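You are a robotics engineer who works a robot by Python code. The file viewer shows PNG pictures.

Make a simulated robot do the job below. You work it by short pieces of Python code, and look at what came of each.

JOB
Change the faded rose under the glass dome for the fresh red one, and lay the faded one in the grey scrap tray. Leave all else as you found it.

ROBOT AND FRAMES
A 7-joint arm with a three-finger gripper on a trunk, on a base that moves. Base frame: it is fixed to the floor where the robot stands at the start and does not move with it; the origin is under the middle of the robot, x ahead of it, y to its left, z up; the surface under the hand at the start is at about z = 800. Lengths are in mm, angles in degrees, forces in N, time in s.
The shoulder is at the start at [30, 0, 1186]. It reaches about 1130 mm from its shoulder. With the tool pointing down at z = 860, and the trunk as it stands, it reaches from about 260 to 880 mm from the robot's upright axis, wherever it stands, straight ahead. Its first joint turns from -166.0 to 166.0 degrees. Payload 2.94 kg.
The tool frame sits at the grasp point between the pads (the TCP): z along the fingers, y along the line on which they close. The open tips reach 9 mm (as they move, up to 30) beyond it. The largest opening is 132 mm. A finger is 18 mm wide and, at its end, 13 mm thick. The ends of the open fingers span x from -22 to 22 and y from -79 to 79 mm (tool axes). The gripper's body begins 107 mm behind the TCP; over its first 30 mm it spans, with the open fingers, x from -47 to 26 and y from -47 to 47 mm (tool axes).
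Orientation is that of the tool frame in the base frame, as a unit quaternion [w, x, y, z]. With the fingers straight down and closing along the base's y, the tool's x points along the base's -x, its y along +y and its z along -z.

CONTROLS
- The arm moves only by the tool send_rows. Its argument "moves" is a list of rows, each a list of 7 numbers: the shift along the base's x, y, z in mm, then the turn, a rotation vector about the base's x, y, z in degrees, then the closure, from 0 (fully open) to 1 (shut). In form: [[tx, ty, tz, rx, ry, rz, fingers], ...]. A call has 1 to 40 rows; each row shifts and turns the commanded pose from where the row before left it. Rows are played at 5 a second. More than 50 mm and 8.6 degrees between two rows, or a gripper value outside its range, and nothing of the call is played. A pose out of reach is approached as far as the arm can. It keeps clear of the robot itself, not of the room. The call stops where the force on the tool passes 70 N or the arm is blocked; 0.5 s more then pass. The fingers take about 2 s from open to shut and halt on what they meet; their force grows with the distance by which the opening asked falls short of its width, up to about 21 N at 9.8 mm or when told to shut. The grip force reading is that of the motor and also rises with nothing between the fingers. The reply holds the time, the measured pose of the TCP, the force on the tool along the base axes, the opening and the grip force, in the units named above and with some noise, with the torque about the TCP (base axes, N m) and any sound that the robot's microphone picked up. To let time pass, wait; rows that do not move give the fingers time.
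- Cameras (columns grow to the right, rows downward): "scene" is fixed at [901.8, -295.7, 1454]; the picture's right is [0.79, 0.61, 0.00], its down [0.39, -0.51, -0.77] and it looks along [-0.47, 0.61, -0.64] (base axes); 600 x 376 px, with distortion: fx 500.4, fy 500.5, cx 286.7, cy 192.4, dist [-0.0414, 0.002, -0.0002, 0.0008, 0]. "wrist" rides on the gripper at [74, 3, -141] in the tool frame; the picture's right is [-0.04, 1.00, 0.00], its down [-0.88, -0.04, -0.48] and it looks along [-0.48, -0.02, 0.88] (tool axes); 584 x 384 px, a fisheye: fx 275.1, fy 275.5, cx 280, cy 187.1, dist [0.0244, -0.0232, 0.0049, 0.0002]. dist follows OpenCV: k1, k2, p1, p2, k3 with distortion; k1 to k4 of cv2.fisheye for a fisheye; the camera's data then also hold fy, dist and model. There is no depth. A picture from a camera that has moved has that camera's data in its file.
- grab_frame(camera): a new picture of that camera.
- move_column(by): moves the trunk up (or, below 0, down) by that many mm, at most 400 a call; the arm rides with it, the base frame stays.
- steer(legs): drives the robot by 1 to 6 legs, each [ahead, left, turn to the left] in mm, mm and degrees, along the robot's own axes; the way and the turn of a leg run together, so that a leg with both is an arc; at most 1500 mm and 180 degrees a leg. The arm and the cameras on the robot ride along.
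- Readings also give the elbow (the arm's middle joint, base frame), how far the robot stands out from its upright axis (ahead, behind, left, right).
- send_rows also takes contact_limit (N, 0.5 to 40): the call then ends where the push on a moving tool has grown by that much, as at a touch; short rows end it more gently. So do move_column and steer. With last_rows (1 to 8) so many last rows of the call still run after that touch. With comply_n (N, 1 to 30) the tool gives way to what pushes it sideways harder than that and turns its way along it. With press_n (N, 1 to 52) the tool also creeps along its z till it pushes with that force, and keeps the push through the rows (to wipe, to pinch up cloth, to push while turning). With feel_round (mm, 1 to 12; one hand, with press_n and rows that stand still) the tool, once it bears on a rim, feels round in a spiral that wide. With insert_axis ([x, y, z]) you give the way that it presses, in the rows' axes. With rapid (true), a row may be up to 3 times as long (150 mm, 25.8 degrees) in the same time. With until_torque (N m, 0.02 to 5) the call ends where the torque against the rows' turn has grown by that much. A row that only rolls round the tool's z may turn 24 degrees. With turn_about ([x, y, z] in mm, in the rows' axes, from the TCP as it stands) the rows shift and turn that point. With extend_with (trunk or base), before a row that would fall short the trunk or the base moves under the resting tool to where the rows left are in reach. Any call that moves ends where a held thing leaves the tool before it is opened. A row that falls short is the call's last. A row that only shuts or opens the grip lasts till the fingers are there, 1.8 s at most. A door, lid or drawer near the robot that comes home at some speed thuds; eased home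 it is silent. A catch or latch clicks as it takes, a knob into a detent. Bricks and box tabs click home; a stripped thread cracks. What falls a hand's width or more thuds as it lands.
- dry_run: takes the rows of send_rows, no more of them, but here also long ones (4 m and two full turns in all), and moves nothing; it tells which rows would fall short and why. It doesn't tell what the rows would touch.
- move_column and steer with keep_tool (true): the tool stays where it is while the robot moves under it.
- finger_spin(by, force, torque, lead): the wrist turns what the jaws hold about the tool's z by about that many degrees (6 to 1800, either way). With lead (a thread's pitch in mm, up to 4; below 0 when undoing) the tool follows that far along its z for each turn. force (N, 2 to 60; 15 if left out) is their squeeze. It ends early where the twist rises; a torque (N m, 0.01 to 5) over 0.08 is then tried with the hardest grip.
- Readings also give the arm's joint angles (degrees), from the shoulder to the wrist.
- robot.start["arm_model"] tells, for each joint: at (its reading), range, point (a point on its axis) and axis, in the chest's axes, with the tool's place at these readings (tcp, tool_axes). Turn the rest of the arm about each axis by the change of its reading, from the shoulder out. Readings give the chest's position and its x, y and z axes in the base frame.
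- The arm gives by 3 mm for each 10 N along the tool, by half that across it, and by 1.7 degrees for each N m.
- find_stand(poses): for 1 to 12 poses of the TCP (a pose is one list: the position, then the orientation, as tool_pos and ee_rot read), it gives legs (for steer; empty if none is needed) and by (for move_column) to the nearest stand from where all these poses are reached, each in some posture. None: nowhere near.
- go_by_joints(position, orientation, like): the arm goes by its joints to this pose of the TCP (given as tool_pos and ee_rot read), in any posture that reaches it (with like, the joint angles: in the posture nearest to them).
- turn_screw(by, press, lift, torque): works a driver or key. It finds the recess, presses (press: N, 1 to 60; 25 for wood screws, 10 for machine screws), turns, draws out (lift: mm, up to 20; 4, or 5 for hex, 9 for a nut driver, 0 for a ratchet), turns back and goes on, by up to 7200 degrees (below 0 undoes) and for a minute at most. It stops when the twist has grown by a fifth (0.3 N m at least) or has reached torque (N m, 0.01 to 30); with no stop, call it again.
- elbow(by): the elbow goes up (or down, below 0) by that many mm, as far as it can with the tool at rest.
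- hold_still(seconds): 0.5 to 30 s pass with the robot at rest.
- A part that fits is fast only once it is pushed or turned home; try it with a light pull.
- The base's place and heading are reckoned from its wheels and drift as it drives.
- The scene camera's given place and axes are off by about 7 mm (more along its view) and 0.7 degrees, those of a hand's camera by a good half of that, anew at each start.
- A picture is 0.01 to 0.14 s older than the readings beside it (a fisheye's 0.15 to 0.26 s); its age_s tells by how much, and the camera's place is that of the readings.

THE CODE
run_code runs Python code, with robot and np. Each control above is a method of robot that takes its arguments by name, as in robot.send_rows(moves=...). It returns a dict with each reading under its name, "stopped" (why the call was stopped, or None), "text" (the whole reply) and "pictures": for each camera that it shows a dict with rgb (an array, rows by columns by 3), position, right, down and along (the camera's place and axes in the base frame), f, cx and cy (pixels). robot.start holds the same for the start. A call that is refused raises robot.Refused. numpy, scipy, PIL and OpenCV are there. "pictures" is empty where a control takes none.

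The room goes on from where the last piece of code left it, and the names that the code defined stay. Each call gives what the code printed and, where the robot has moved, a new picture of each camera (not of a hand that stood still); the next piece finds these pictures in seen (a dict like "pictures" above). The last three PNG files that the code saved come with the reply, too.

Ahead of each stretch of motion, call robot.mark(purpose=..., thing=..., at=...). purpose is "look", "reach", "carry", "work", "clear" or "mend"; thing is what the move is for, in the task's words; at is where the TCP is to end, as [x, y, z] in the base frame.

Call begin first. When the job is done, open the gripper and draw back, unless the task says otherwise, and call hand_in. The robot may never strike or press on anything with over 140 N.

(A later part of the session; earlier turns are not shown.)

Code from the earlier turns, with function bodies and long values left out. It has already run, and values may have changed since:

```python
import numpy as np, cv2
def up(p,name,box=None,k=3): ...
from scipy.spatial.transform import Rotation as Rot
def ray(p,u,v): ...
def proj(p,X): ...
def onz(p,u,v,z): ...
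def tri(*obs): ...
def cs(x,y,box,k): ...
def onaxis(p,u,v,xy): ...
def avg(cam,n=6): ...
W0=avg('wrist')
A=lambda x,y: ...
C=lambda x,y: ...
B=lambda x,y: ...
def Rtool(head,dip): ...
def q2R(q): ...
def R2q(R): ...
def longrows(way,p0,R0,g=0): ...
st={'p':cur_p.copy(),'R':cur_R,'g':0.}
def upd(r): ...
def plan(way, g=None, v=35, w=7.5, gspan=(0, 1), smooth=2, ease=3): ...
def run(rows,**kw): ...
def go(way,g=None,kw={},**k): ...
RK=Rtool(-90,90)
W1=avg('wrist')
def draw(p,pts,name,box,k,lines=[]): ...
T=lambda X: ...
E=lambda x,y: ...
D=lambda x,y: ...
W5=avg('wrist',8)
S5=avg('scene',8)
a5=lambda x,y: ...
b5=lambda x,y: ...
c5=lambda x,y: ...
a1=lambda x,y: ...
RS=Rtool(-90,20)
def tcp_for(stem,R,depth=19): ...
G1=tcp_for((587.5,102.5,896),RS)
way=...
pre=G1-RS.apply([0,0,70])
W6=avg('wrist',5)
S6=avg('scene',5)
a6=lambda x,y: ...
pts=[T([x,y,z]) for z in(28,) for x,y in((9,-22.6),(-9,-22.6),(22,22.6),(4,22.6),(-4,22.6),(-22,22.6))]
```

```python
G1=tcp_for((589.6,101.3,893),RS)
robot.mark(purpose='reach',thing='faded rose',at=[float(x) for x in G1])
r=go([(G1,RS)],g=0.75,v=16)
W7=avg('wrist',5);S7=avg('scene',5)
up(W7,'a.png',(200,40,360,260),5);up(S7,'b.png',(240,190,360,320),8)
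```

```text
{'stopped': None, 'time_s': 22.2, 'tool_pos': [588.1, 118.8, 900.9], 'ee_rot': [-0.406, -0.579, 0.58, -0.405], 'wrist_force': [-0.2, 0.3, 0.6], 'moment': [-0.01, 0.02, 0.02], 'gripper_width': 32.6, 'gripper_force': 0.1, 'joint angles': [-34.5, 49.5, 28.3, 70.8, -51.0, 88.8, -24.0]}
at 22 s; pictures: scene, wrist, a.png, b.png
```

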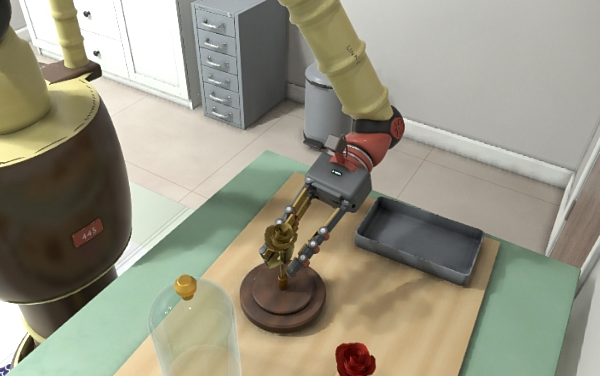

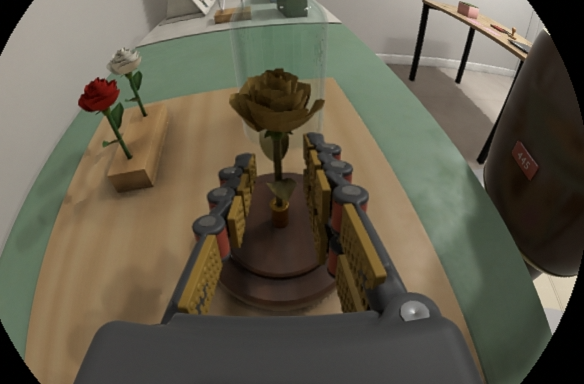

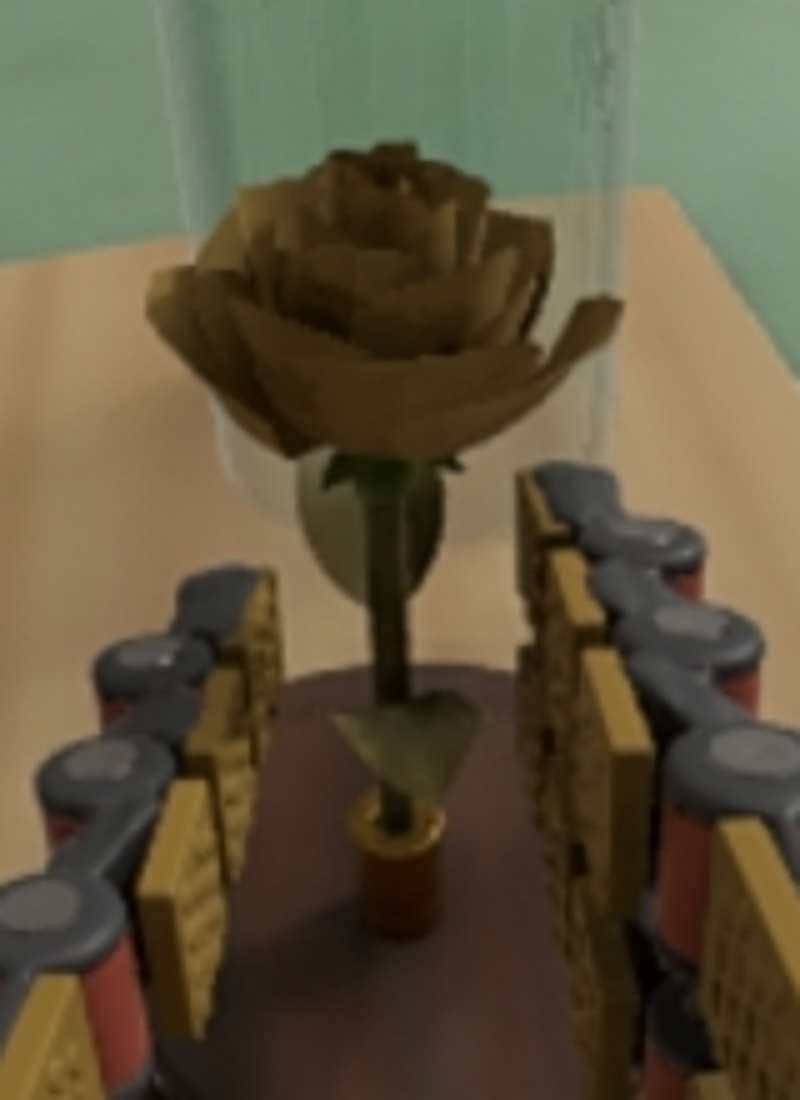

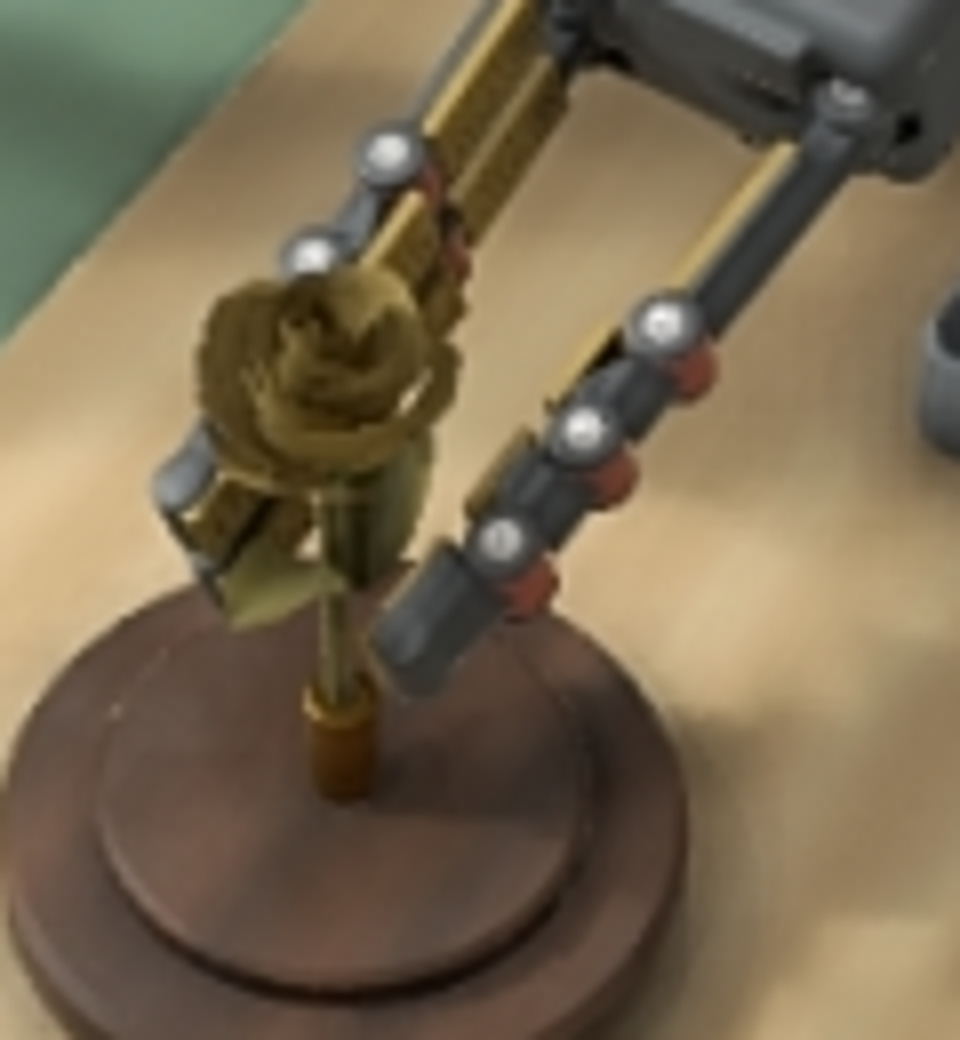

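```python
r=run([[0,0,0,0,0,0,g] for g in(0.82,0.88,0.94,1,1,1,1)]);print(r['text'])
P_f=st['p'].copy();R_f=st['R']
W8=avg('wrist',5);S8=avg('scene',5)
up(W8,'a.png',(200,40,360,260),5);up(S8,'b.png',(240,190,360,320),8)
```

```text
{'stopped': None, 'time_s': 24.8, 'tool_pos': [588.1, 119.4, 900.8], 'ee_rot': [-0.404, -0.578, 0.582, -0.406], 'wrist_force': [1.9, 1.2, 0.0], 'moment': [0.07, -0.03, 0.04], 'gripper_width': 13.9, 'gripper_force': 13.4, 'joint angles': [-34.5, 49.4, 28.3, 70.9, -51.0, 88.6, -23.7]}
time_s: 24.8
tool_pos: [588.1, 119.4, 900.8]
ee_rot: [-0.404, -0.578, 0.582, -0.406]
wrist_force: [1.9, 1.2, 0.0]
mean force: [0.55, 0.74, 0.02]
moment: [0.07, -0.03, 0.04]
gripper_width: 13.9
gripper_force: 13.4
joint angles: [-34.5, 49.4, 28.3, 70.9, -51.0, 88.6, -23.7]
elbow: [357.9, 224.8, 1340.1]
joints allow a turn about the tool's z of: [200.0, -140.0]
trunk travel left (down, up): [-250.0, 290.0]
robot x, y, heading: [1.9, 0.6, 0.0]
stands out: [640.0, 269.0, 425.0, 270.0]
chest position: [30.1, 4.5, 1187.7]
chest axes: [[0.9997, -0.0001, -0.0251], [0.0, 1.0, -0.004], [0.0251, 0.004, 0.9997]]
at 25 s; pictures: scene, wrist, a.png, b.png
```

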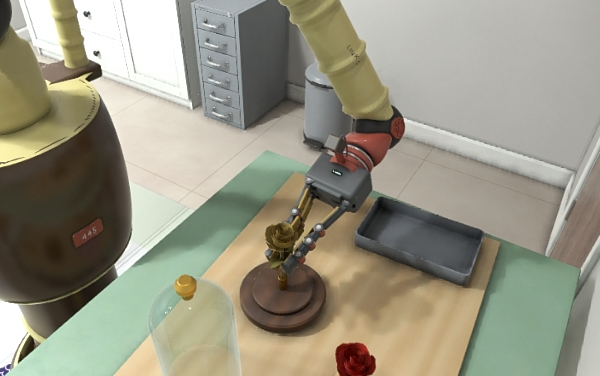

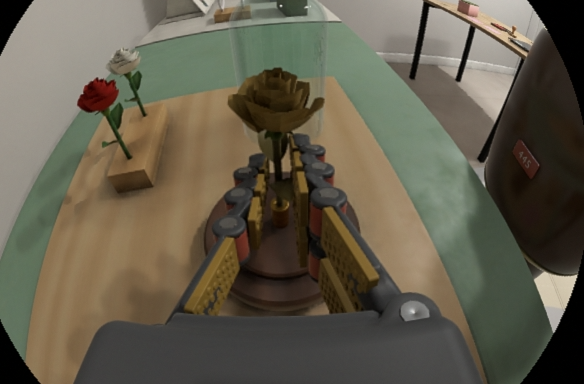

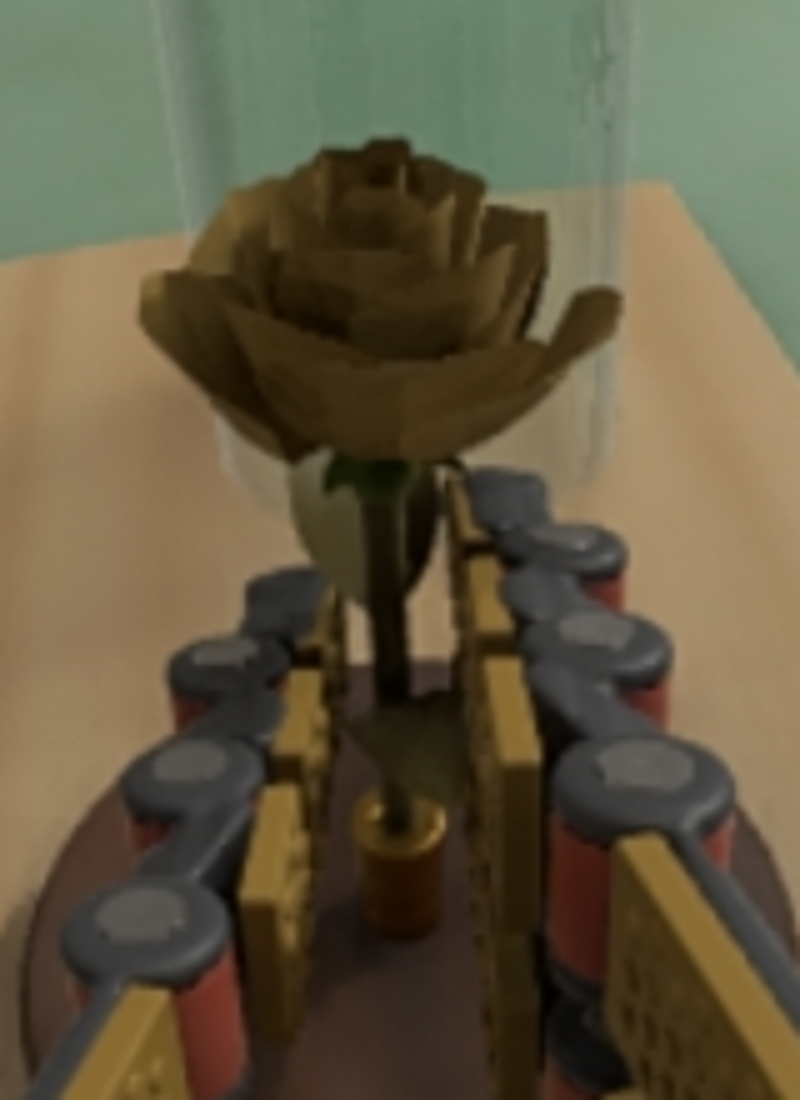

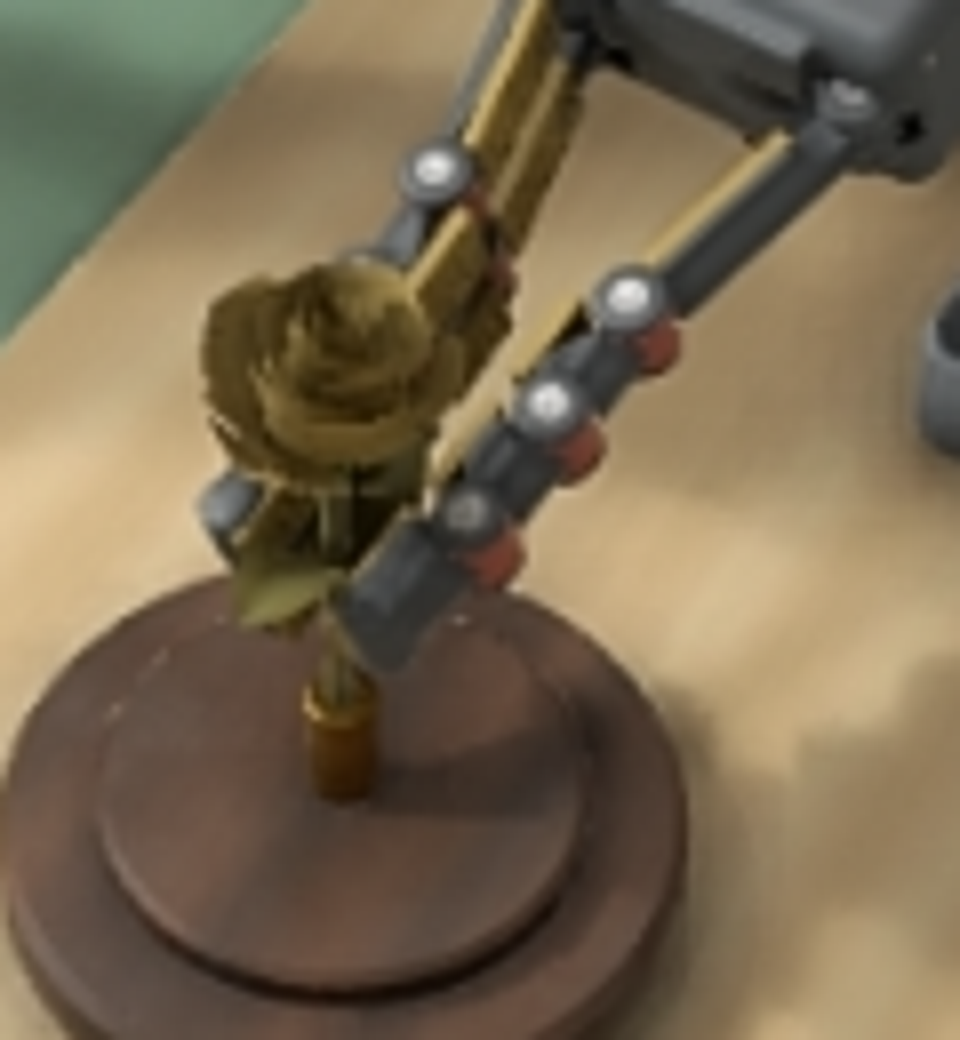

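```python
robot.mark(purpose='carry',thing='faded rose',at=[588,119,952])
r=run([[0,0,d,0,0,0,1.] for d in(1.5,3,5,7,8,9,8,6,3,0.5,0)]);print(r['text'])
W9=avg('wrist',5);S9=avg('scene',5)
up(W9,'a.png',(200,40,360,300),4);up(S9,'b.png',(240,170,360,320),7)
```

```text
{'stopped': None, 'time_s': 27.1, 'tool_pos': [588.7, 118.5, 951.0], 'ee_rot': [-0.405, -0.578, 0.581, -0.405], 'wrist_force': [0.2, 0.8, 0.4], 'moment': [0.02, 0.01, 0.04], 'gripper_width': 9.7, 'gripper_force': 20.1, 'joint angles': [-34.5, 44.2, 27.6, 74.0, -50.9, 90.4, -26.0]}
time_s: 27.1
tool_pos: [588.7, 118.5, 951.0]
ee_rot: [-0.405, -0.578, 0.581, -0.405]
wrist_force: [0.2, 0.8, 0.4]
moment: [0.02, 0.01, 0.04]
gripper_width: 9.7
gripper_force: 20.1
joint angles: [-34.5, 44.2, 27.6, 74.0, -50.9, 90.4, -26.0]
elbow: [344.6, 214.5, 1376.1]
joints allow a turn about the tool's z of: [210.0, -140.0]
trunk travel left (down, up): [-250.0, 290.0]
robot x, y, heading: [1.9, 0.6, 0.0]
stands out: [642.0, 269.0, 426.0, 270.0]
chest position: [29.7, 4.2, 1187.7]
chest axes: [[0.9997, -0.0001, -0.0248], [0.0, 1.0, -0.0038], [0.0248, 0.0038, 0.9997]]
at 27 s; pictures: scene, wrist, a.png, b.png
```

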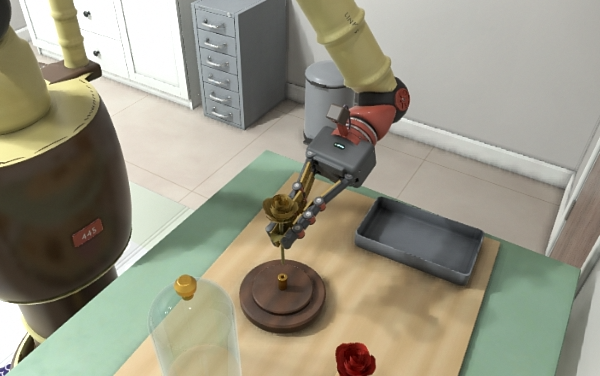

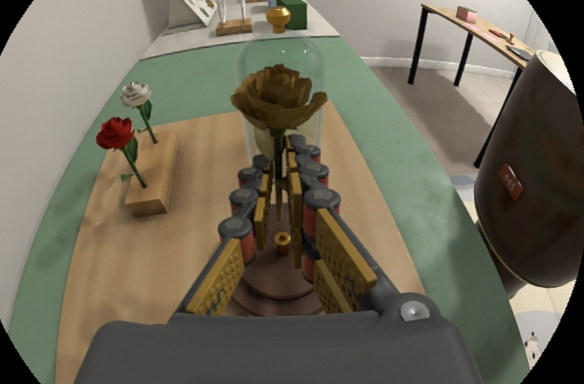

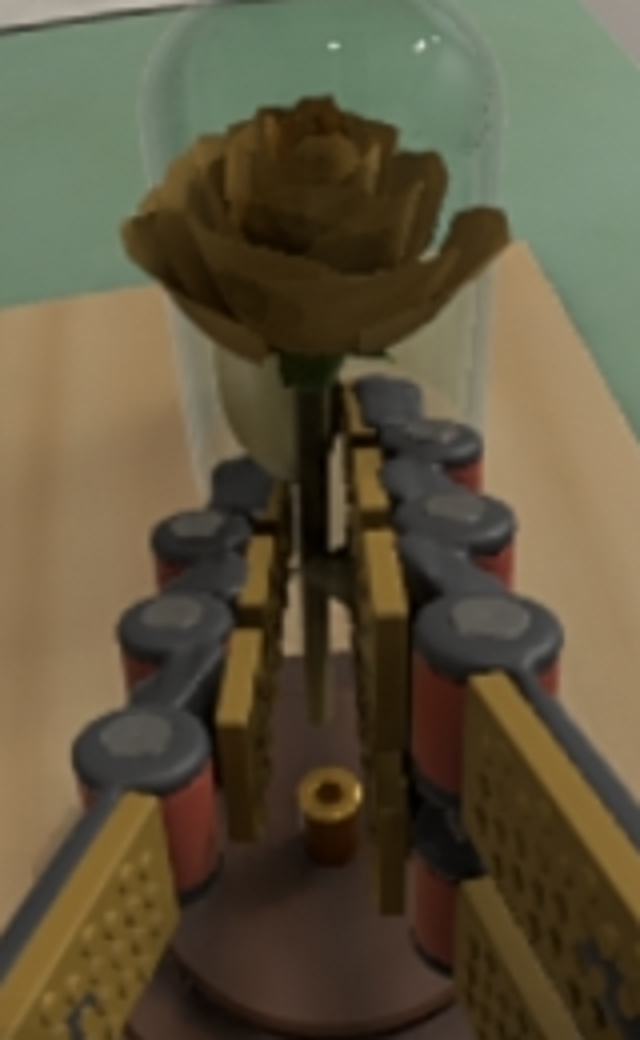

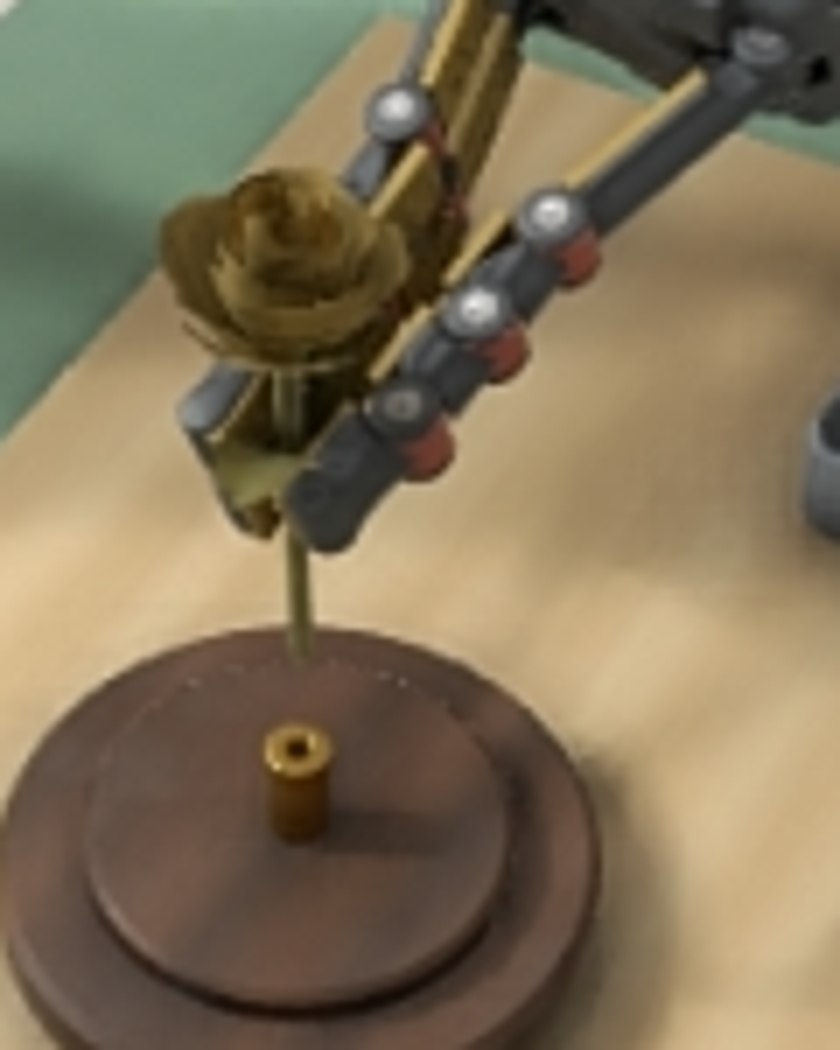

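```python
a9=lambda x,y:cs(x,y,(200,40),4);b9=lambda x,y:cs(x,y,(240,170),7);a7=lambda x,y:cs(x,y,(200,40),5)
tip=tri((W9,*a9(318,722)),(S9,*b9(300,658)));print('tip',tip)
hd=tri((W9,*a9(316,240)),(S9,*b9(287,265)));print('head',hd)
print('holder',tri((W9,*a9(330,792)),(S9,*b9(297,750))),tri((W9,*a9(330,792)),(W6,*a6(484,758)),(W5,*a5(335,375))))
print('corner',tri((W0,*cs(58,190,(40,70),5)),(W6,*a6(765,204)),(W7,*a7(665,186)),(W9,*a9(524,240)),(W5,348,2)))
Ri=st['R'].inv();tipT=Ri.apply(tip[0]-st['p']);hdT=Ri.apply(hd[0]-st['p']);print(tipT,hdT)
ax_=np.array([np.cos(np.radians(7.5)),np.sin(np.radians(7.5)),0])
RT=Rot.from_rotvec(ax_*np.radians(-20))*Rtool(-172.5,96)
print(RT.as_matrix().round(2))
leafT=np.array([0,0,19])+Ri.apply([0,-35,19])
for n,X in dict(tip=tipT,head=hdT,leaf=leafT,f1=[-22,30,30],f2=[22,30,30],f3=[-9,-30,30],f4=[9,-30,30],cam=[100,0,-141]).items(): print(n,RT.apply(X).round(1))
```

```text
tip (array([590.6, 101.6, 891.1]), [2.3, 2.3])
head (array([586.1, 103.7, 999.2]), [2.2, 2.2])
holder (array([589.8, 100.5, 861.9]), [1.8, 1.8]) (array([590.6,  99.7, 857.6]), [1.1, 0.9, 0.2])
corner (array([ 496.8, -206.5,  810.4]), [4.5, 1.4, 1.4, 2.2, 2.6])
[-50.44891082  -1.81316071  36.45339278] [50.35915054  2.43133956 -2.66168081]
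[[-0.98 -0.12  0.15]
 [-0.17  0.93 -0.32]
 [-0.1  -0.34 -0.93]]
tip [ 55.1  -5.1 -28.5]
head [-50.1  -5.2  -3.3]
leaf [-22.6 -19.8 -45.2]
f1 [ 22.4  21.9 -36.1]
f2 [-20.8  14.6 -40.5]
f3 [ 17.  -36.2 -16.9]
f4 [ -0.7 -39.1 -18.7]
cam [-119.    29.1  121.9]
at 27 s; pictures: none, as the robot has not moved
```

```python
RT=Rot.from_rotvec(ax_*np.radians(-18))*Rtool(-172.5,106)
for n,X in dict(tip=tipT,head=hdT,leaf=leafT,f1=[-22,30,30],f2=[22,30,30]).items(): print(n,RT.apply(X).round(1))
PT=np.array([705,347,872.])
def slerp(R0,R1,f): return Rot.from_rotvec((R1*R0.inv()).as_rotvec()*f)*R0
way=[((630,220,975),slerp(st['R'],RT,.4)),((700,340,930),RT),(PT,RT)]
rows=plan(way,v=28,w=6.5,ease=4)
d=robot.dry_run(moves=rows);print(len(rows),d['text'])
if 'every row' in d['text']:
    robot.mark(purpose='carry',thing='faded rose',at=[705,347,860])
    r=run(rows)
    W10=avg('wrist',4);S10=avg('scene',4)
    up(W10,'a.png',(160,20,400,300),4);up(S10,'b.png',(345,160,500,295),7)
```

```text
tip [ 59.1  -0.5 -19.5]
head [-48.6  -7.6 -11.5]
leaf [-14.  -18.1 -49.2]
f1 [ 26.4  25.1 -30.9]
f2 [-15.1  15.9 -42.5]
22 every row is in reach
{'stopped': None, 'time_s': 32.0, 'tool_pos': [705.5, 346.7, 871.8], 'ee_rot': [0.149, -0.084, 0.974, -0.147], 'wrist_force': [-0.6, 0.6, -0.8], 'moment': [0.02, 0.01, -0.02], 'gripper_width': 9.7, 'gripper_force': 19.4, 'joint angles': [-36.2, 39.9, 32.7, 60.8, -34.9, 45.0, 51.2]}
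at 32 s; pictures: scene, wrist, a.png, b.png
```

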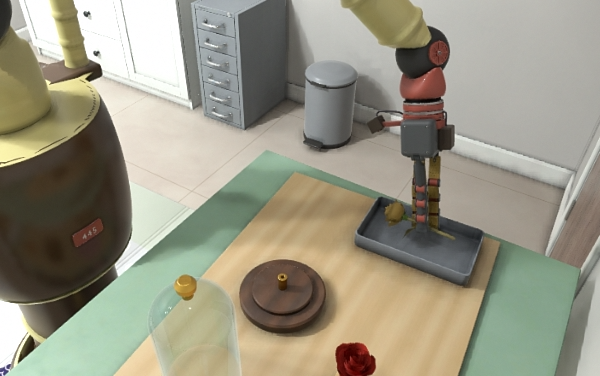

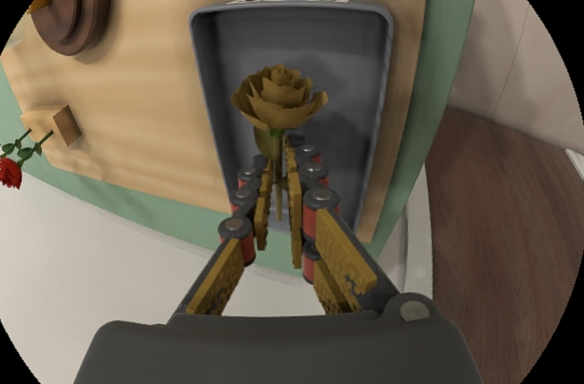

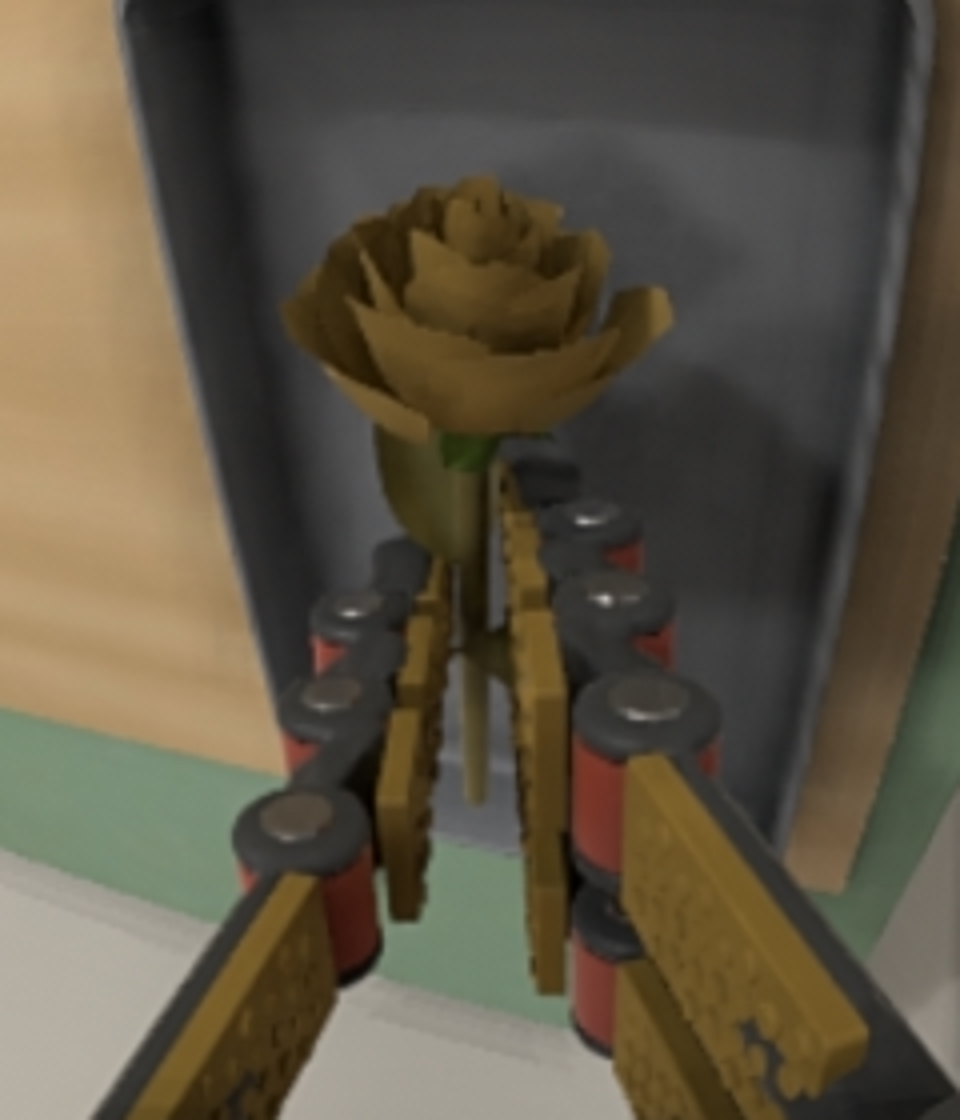

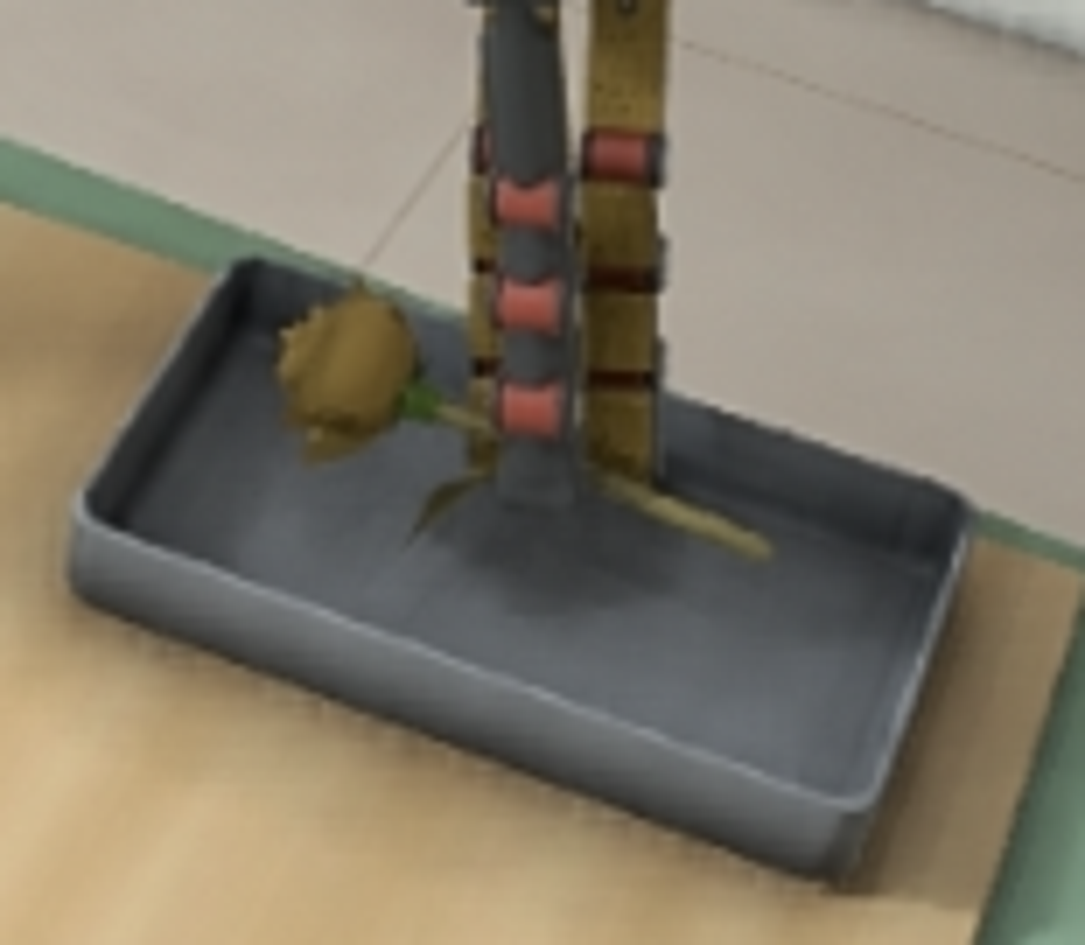

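```python
r=run([[0,0,-d,0,0,0,1.] for d in(4,4,3,3,2,1)],contact_limit=2)
W11=avg('wrist',3);S11=avg('scene',4)
up(W11,'a.png',(160,20,400,300),4);up(S11,'b.png',(345,160,500,295),7)
```

```text
{'stopped': None, 'time_s': 33.6, 'tool_pos': [705.2, 347.2, 853.9], 'ee_rot': [0.148, -0.085, 0.974, -0.147], 'wrist_force': [0.8, -0.2, -0.1], 'moment': [0.03, -0.01, -0.01], 'gripper_width': 9.7, 'gripper_force': 19.4, 'joint angles': [-36.2, 41.4, 33.0, 60.0, -35.5, 44.1, 52.1]}
at 34 s; pictures: scene, wrist, a.png, b.png
```

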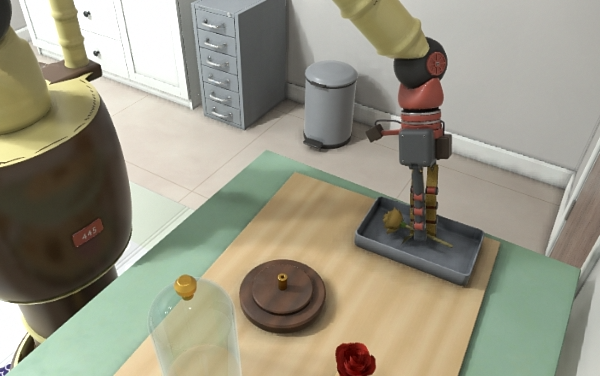

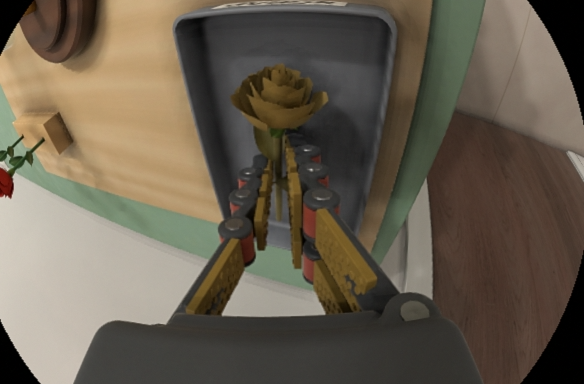

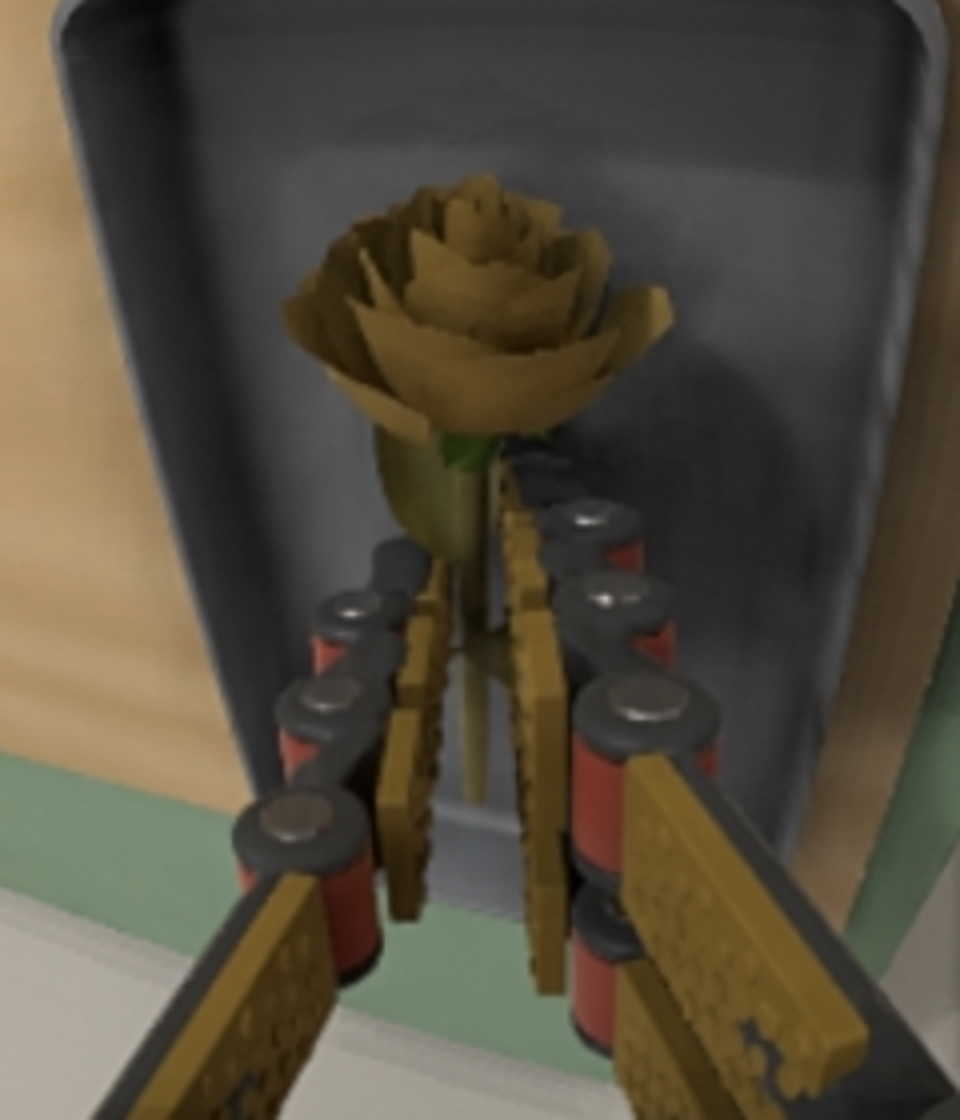

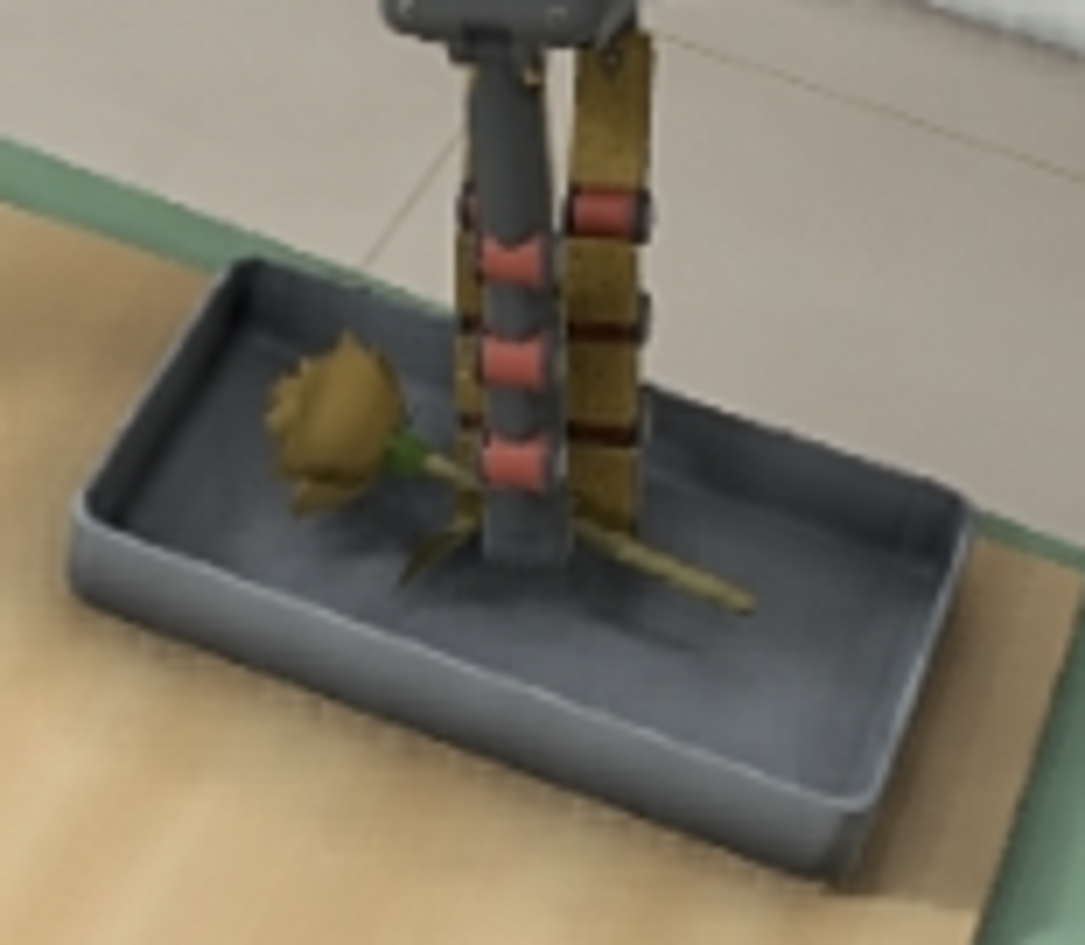

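```python
robot.mark(purpose='clear',thing='faded rose',at=[690,368,925])
back=-RT.apply([0,0,1])
rows=[[0,0,0,0,0,0,0.81]]+[[*map(float,back*d),0,0,0,g] for d,g in((2,.78),(4,.74),(7,.70),(11,.68),(15,.67),(16,.66),(12,.66),(6,.66))]
r=run(rows);print(r['text'])
W12=avg('wrist',3);S12=avg('scene',4)
up(W12,'a.png',(160,20,400,300),4);up(S12,'b.png',(345,160,500,295),7)
G2=tcp_for((765.5,12,866.5),RS);pre2=G2-RS.apply([0,0,70]);print(G2,pre2)
way=[((730,250,960),slerp(RT,RS,.45)),((765,135,915),RS),(pre2,RS)]
rows=plan(way,v=30,w=7,ease=4);print(len(rows),robot.dry_run(moves=rows)['text'])
```

```text
{'stopped': None, 'time_s': 36.6, 'tool_pos': [682.6, 366.5, 921.1], 'ee_rot': [0.146, -0.087, 0.975, -0.143], 'wrist_force': [0.1, 0.3, 0.0], 'moment': [0.01, -0.03, 0.01], 'gripper_width': 44.5, 'gripper_force': 0.1, 'joint angles': [-38.5, 34.8, 32.0, 63.8, -32.9, 47.9, 50.5]}
time_s: 36.6
tool_pos: [682.6, 366.5, 921.1]
ee_rot: [0.146, -0.087, 0.975, -0.143]
wrist_force: [0.1, 0.3, 0.0]
moment: [0.01, -0.03, 0.01]
gripper_width: 44.5
gripper_force: 0.1
joint angles: [-38.5, 34.8, 32.0, 63.8, -32.9, 47.9, 50.5]
elbow: [303.0, 219.9, 1419.8]
joints allow a turn about the tool's z of: [130.0, -220.0]
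trunk travel left (down, up): [-250.0, 290.0]
robot x, y, heading: [1.9, 0.6, 0.0]
stands out: [709.0, 269.0, 499.0, 270.0]
chest position: [29.3, 4.3, 1186.5]
chest axes: [[0.9997, -0.0001, -0.0248], [0.0, 1.0, -0.0044], [0.0248, 0.0044, 0.9997]]
[765.5         29.85415979 872.99838272] [765.5         95.63264325 896.93979276]
20 every row is in reach
at 37 s; pictures: scene, wrist, a.png, b.png
```

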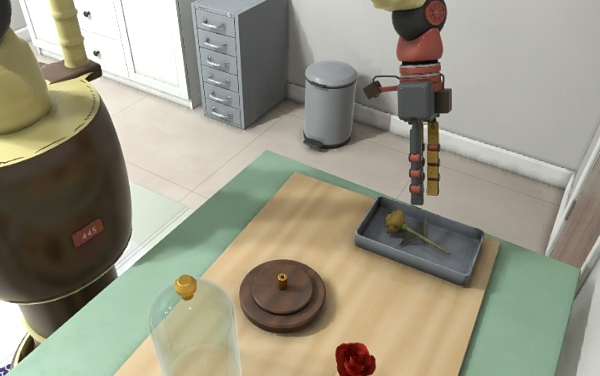

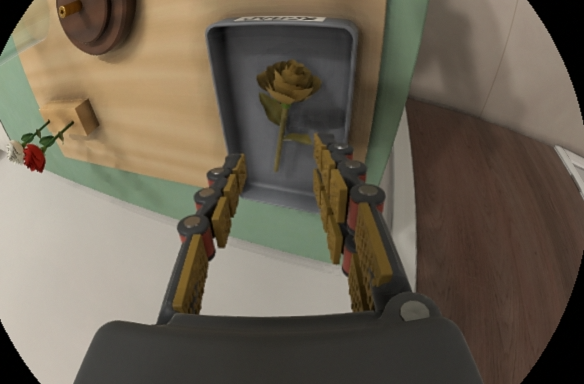

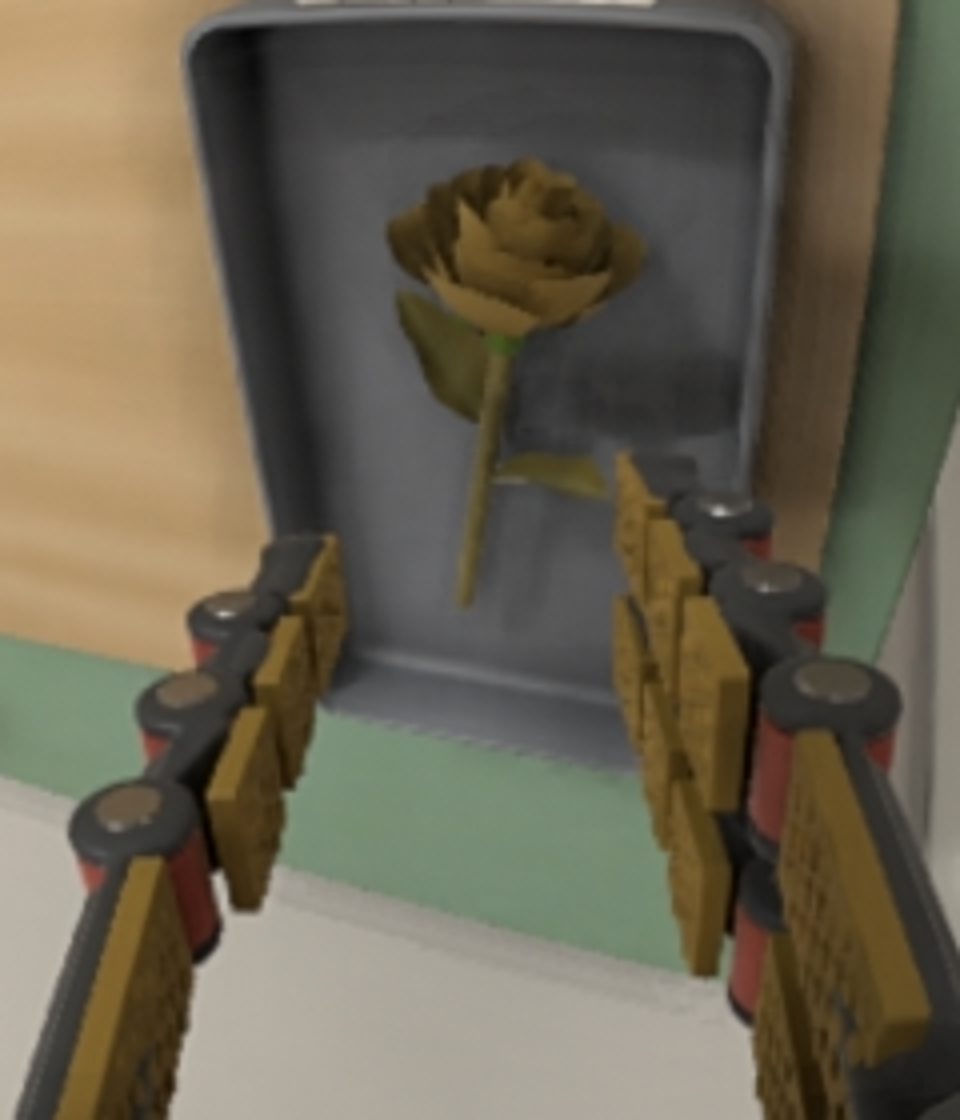

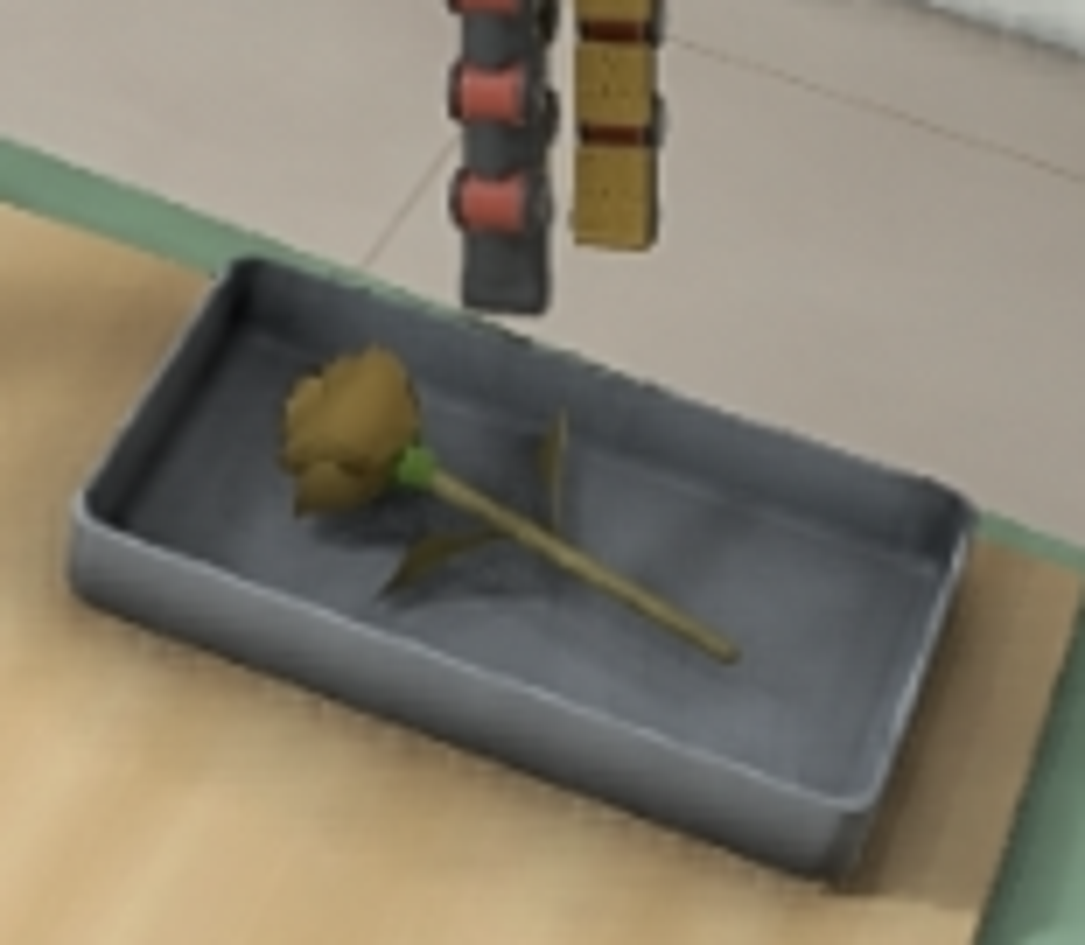

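```python
robot.mark(purpose='reach',thing='fresh red rose',at=[float(x) for x in G2])
r=run(rows)
W13=avg('wrist',6);S13=avg('scene',4)
up(W13,'a.png',(200,40,360,220),6);up(S13,'b.png',(310,256,450,376),7)
```

```text
{'stopped': None, 'time_s': 41.4, 'tool_pos': [764.7, 94.8, 897.5], 'ee_rot': [0.405, 0.58, -0.579, 0.405], 'wrist_force': [0.1, -0.5, 0.2], 'moment': [-0.02, -0.02, 0.02], 'gripper_width': 44.5, 'gripper_force': 0.1, 'joint angles': [-25.9, 72.1, 11.8, 45.1, -58.5, 95.3, -43.3]}
at 41 s; pictures: scene, wrist, a.png, b.png
```

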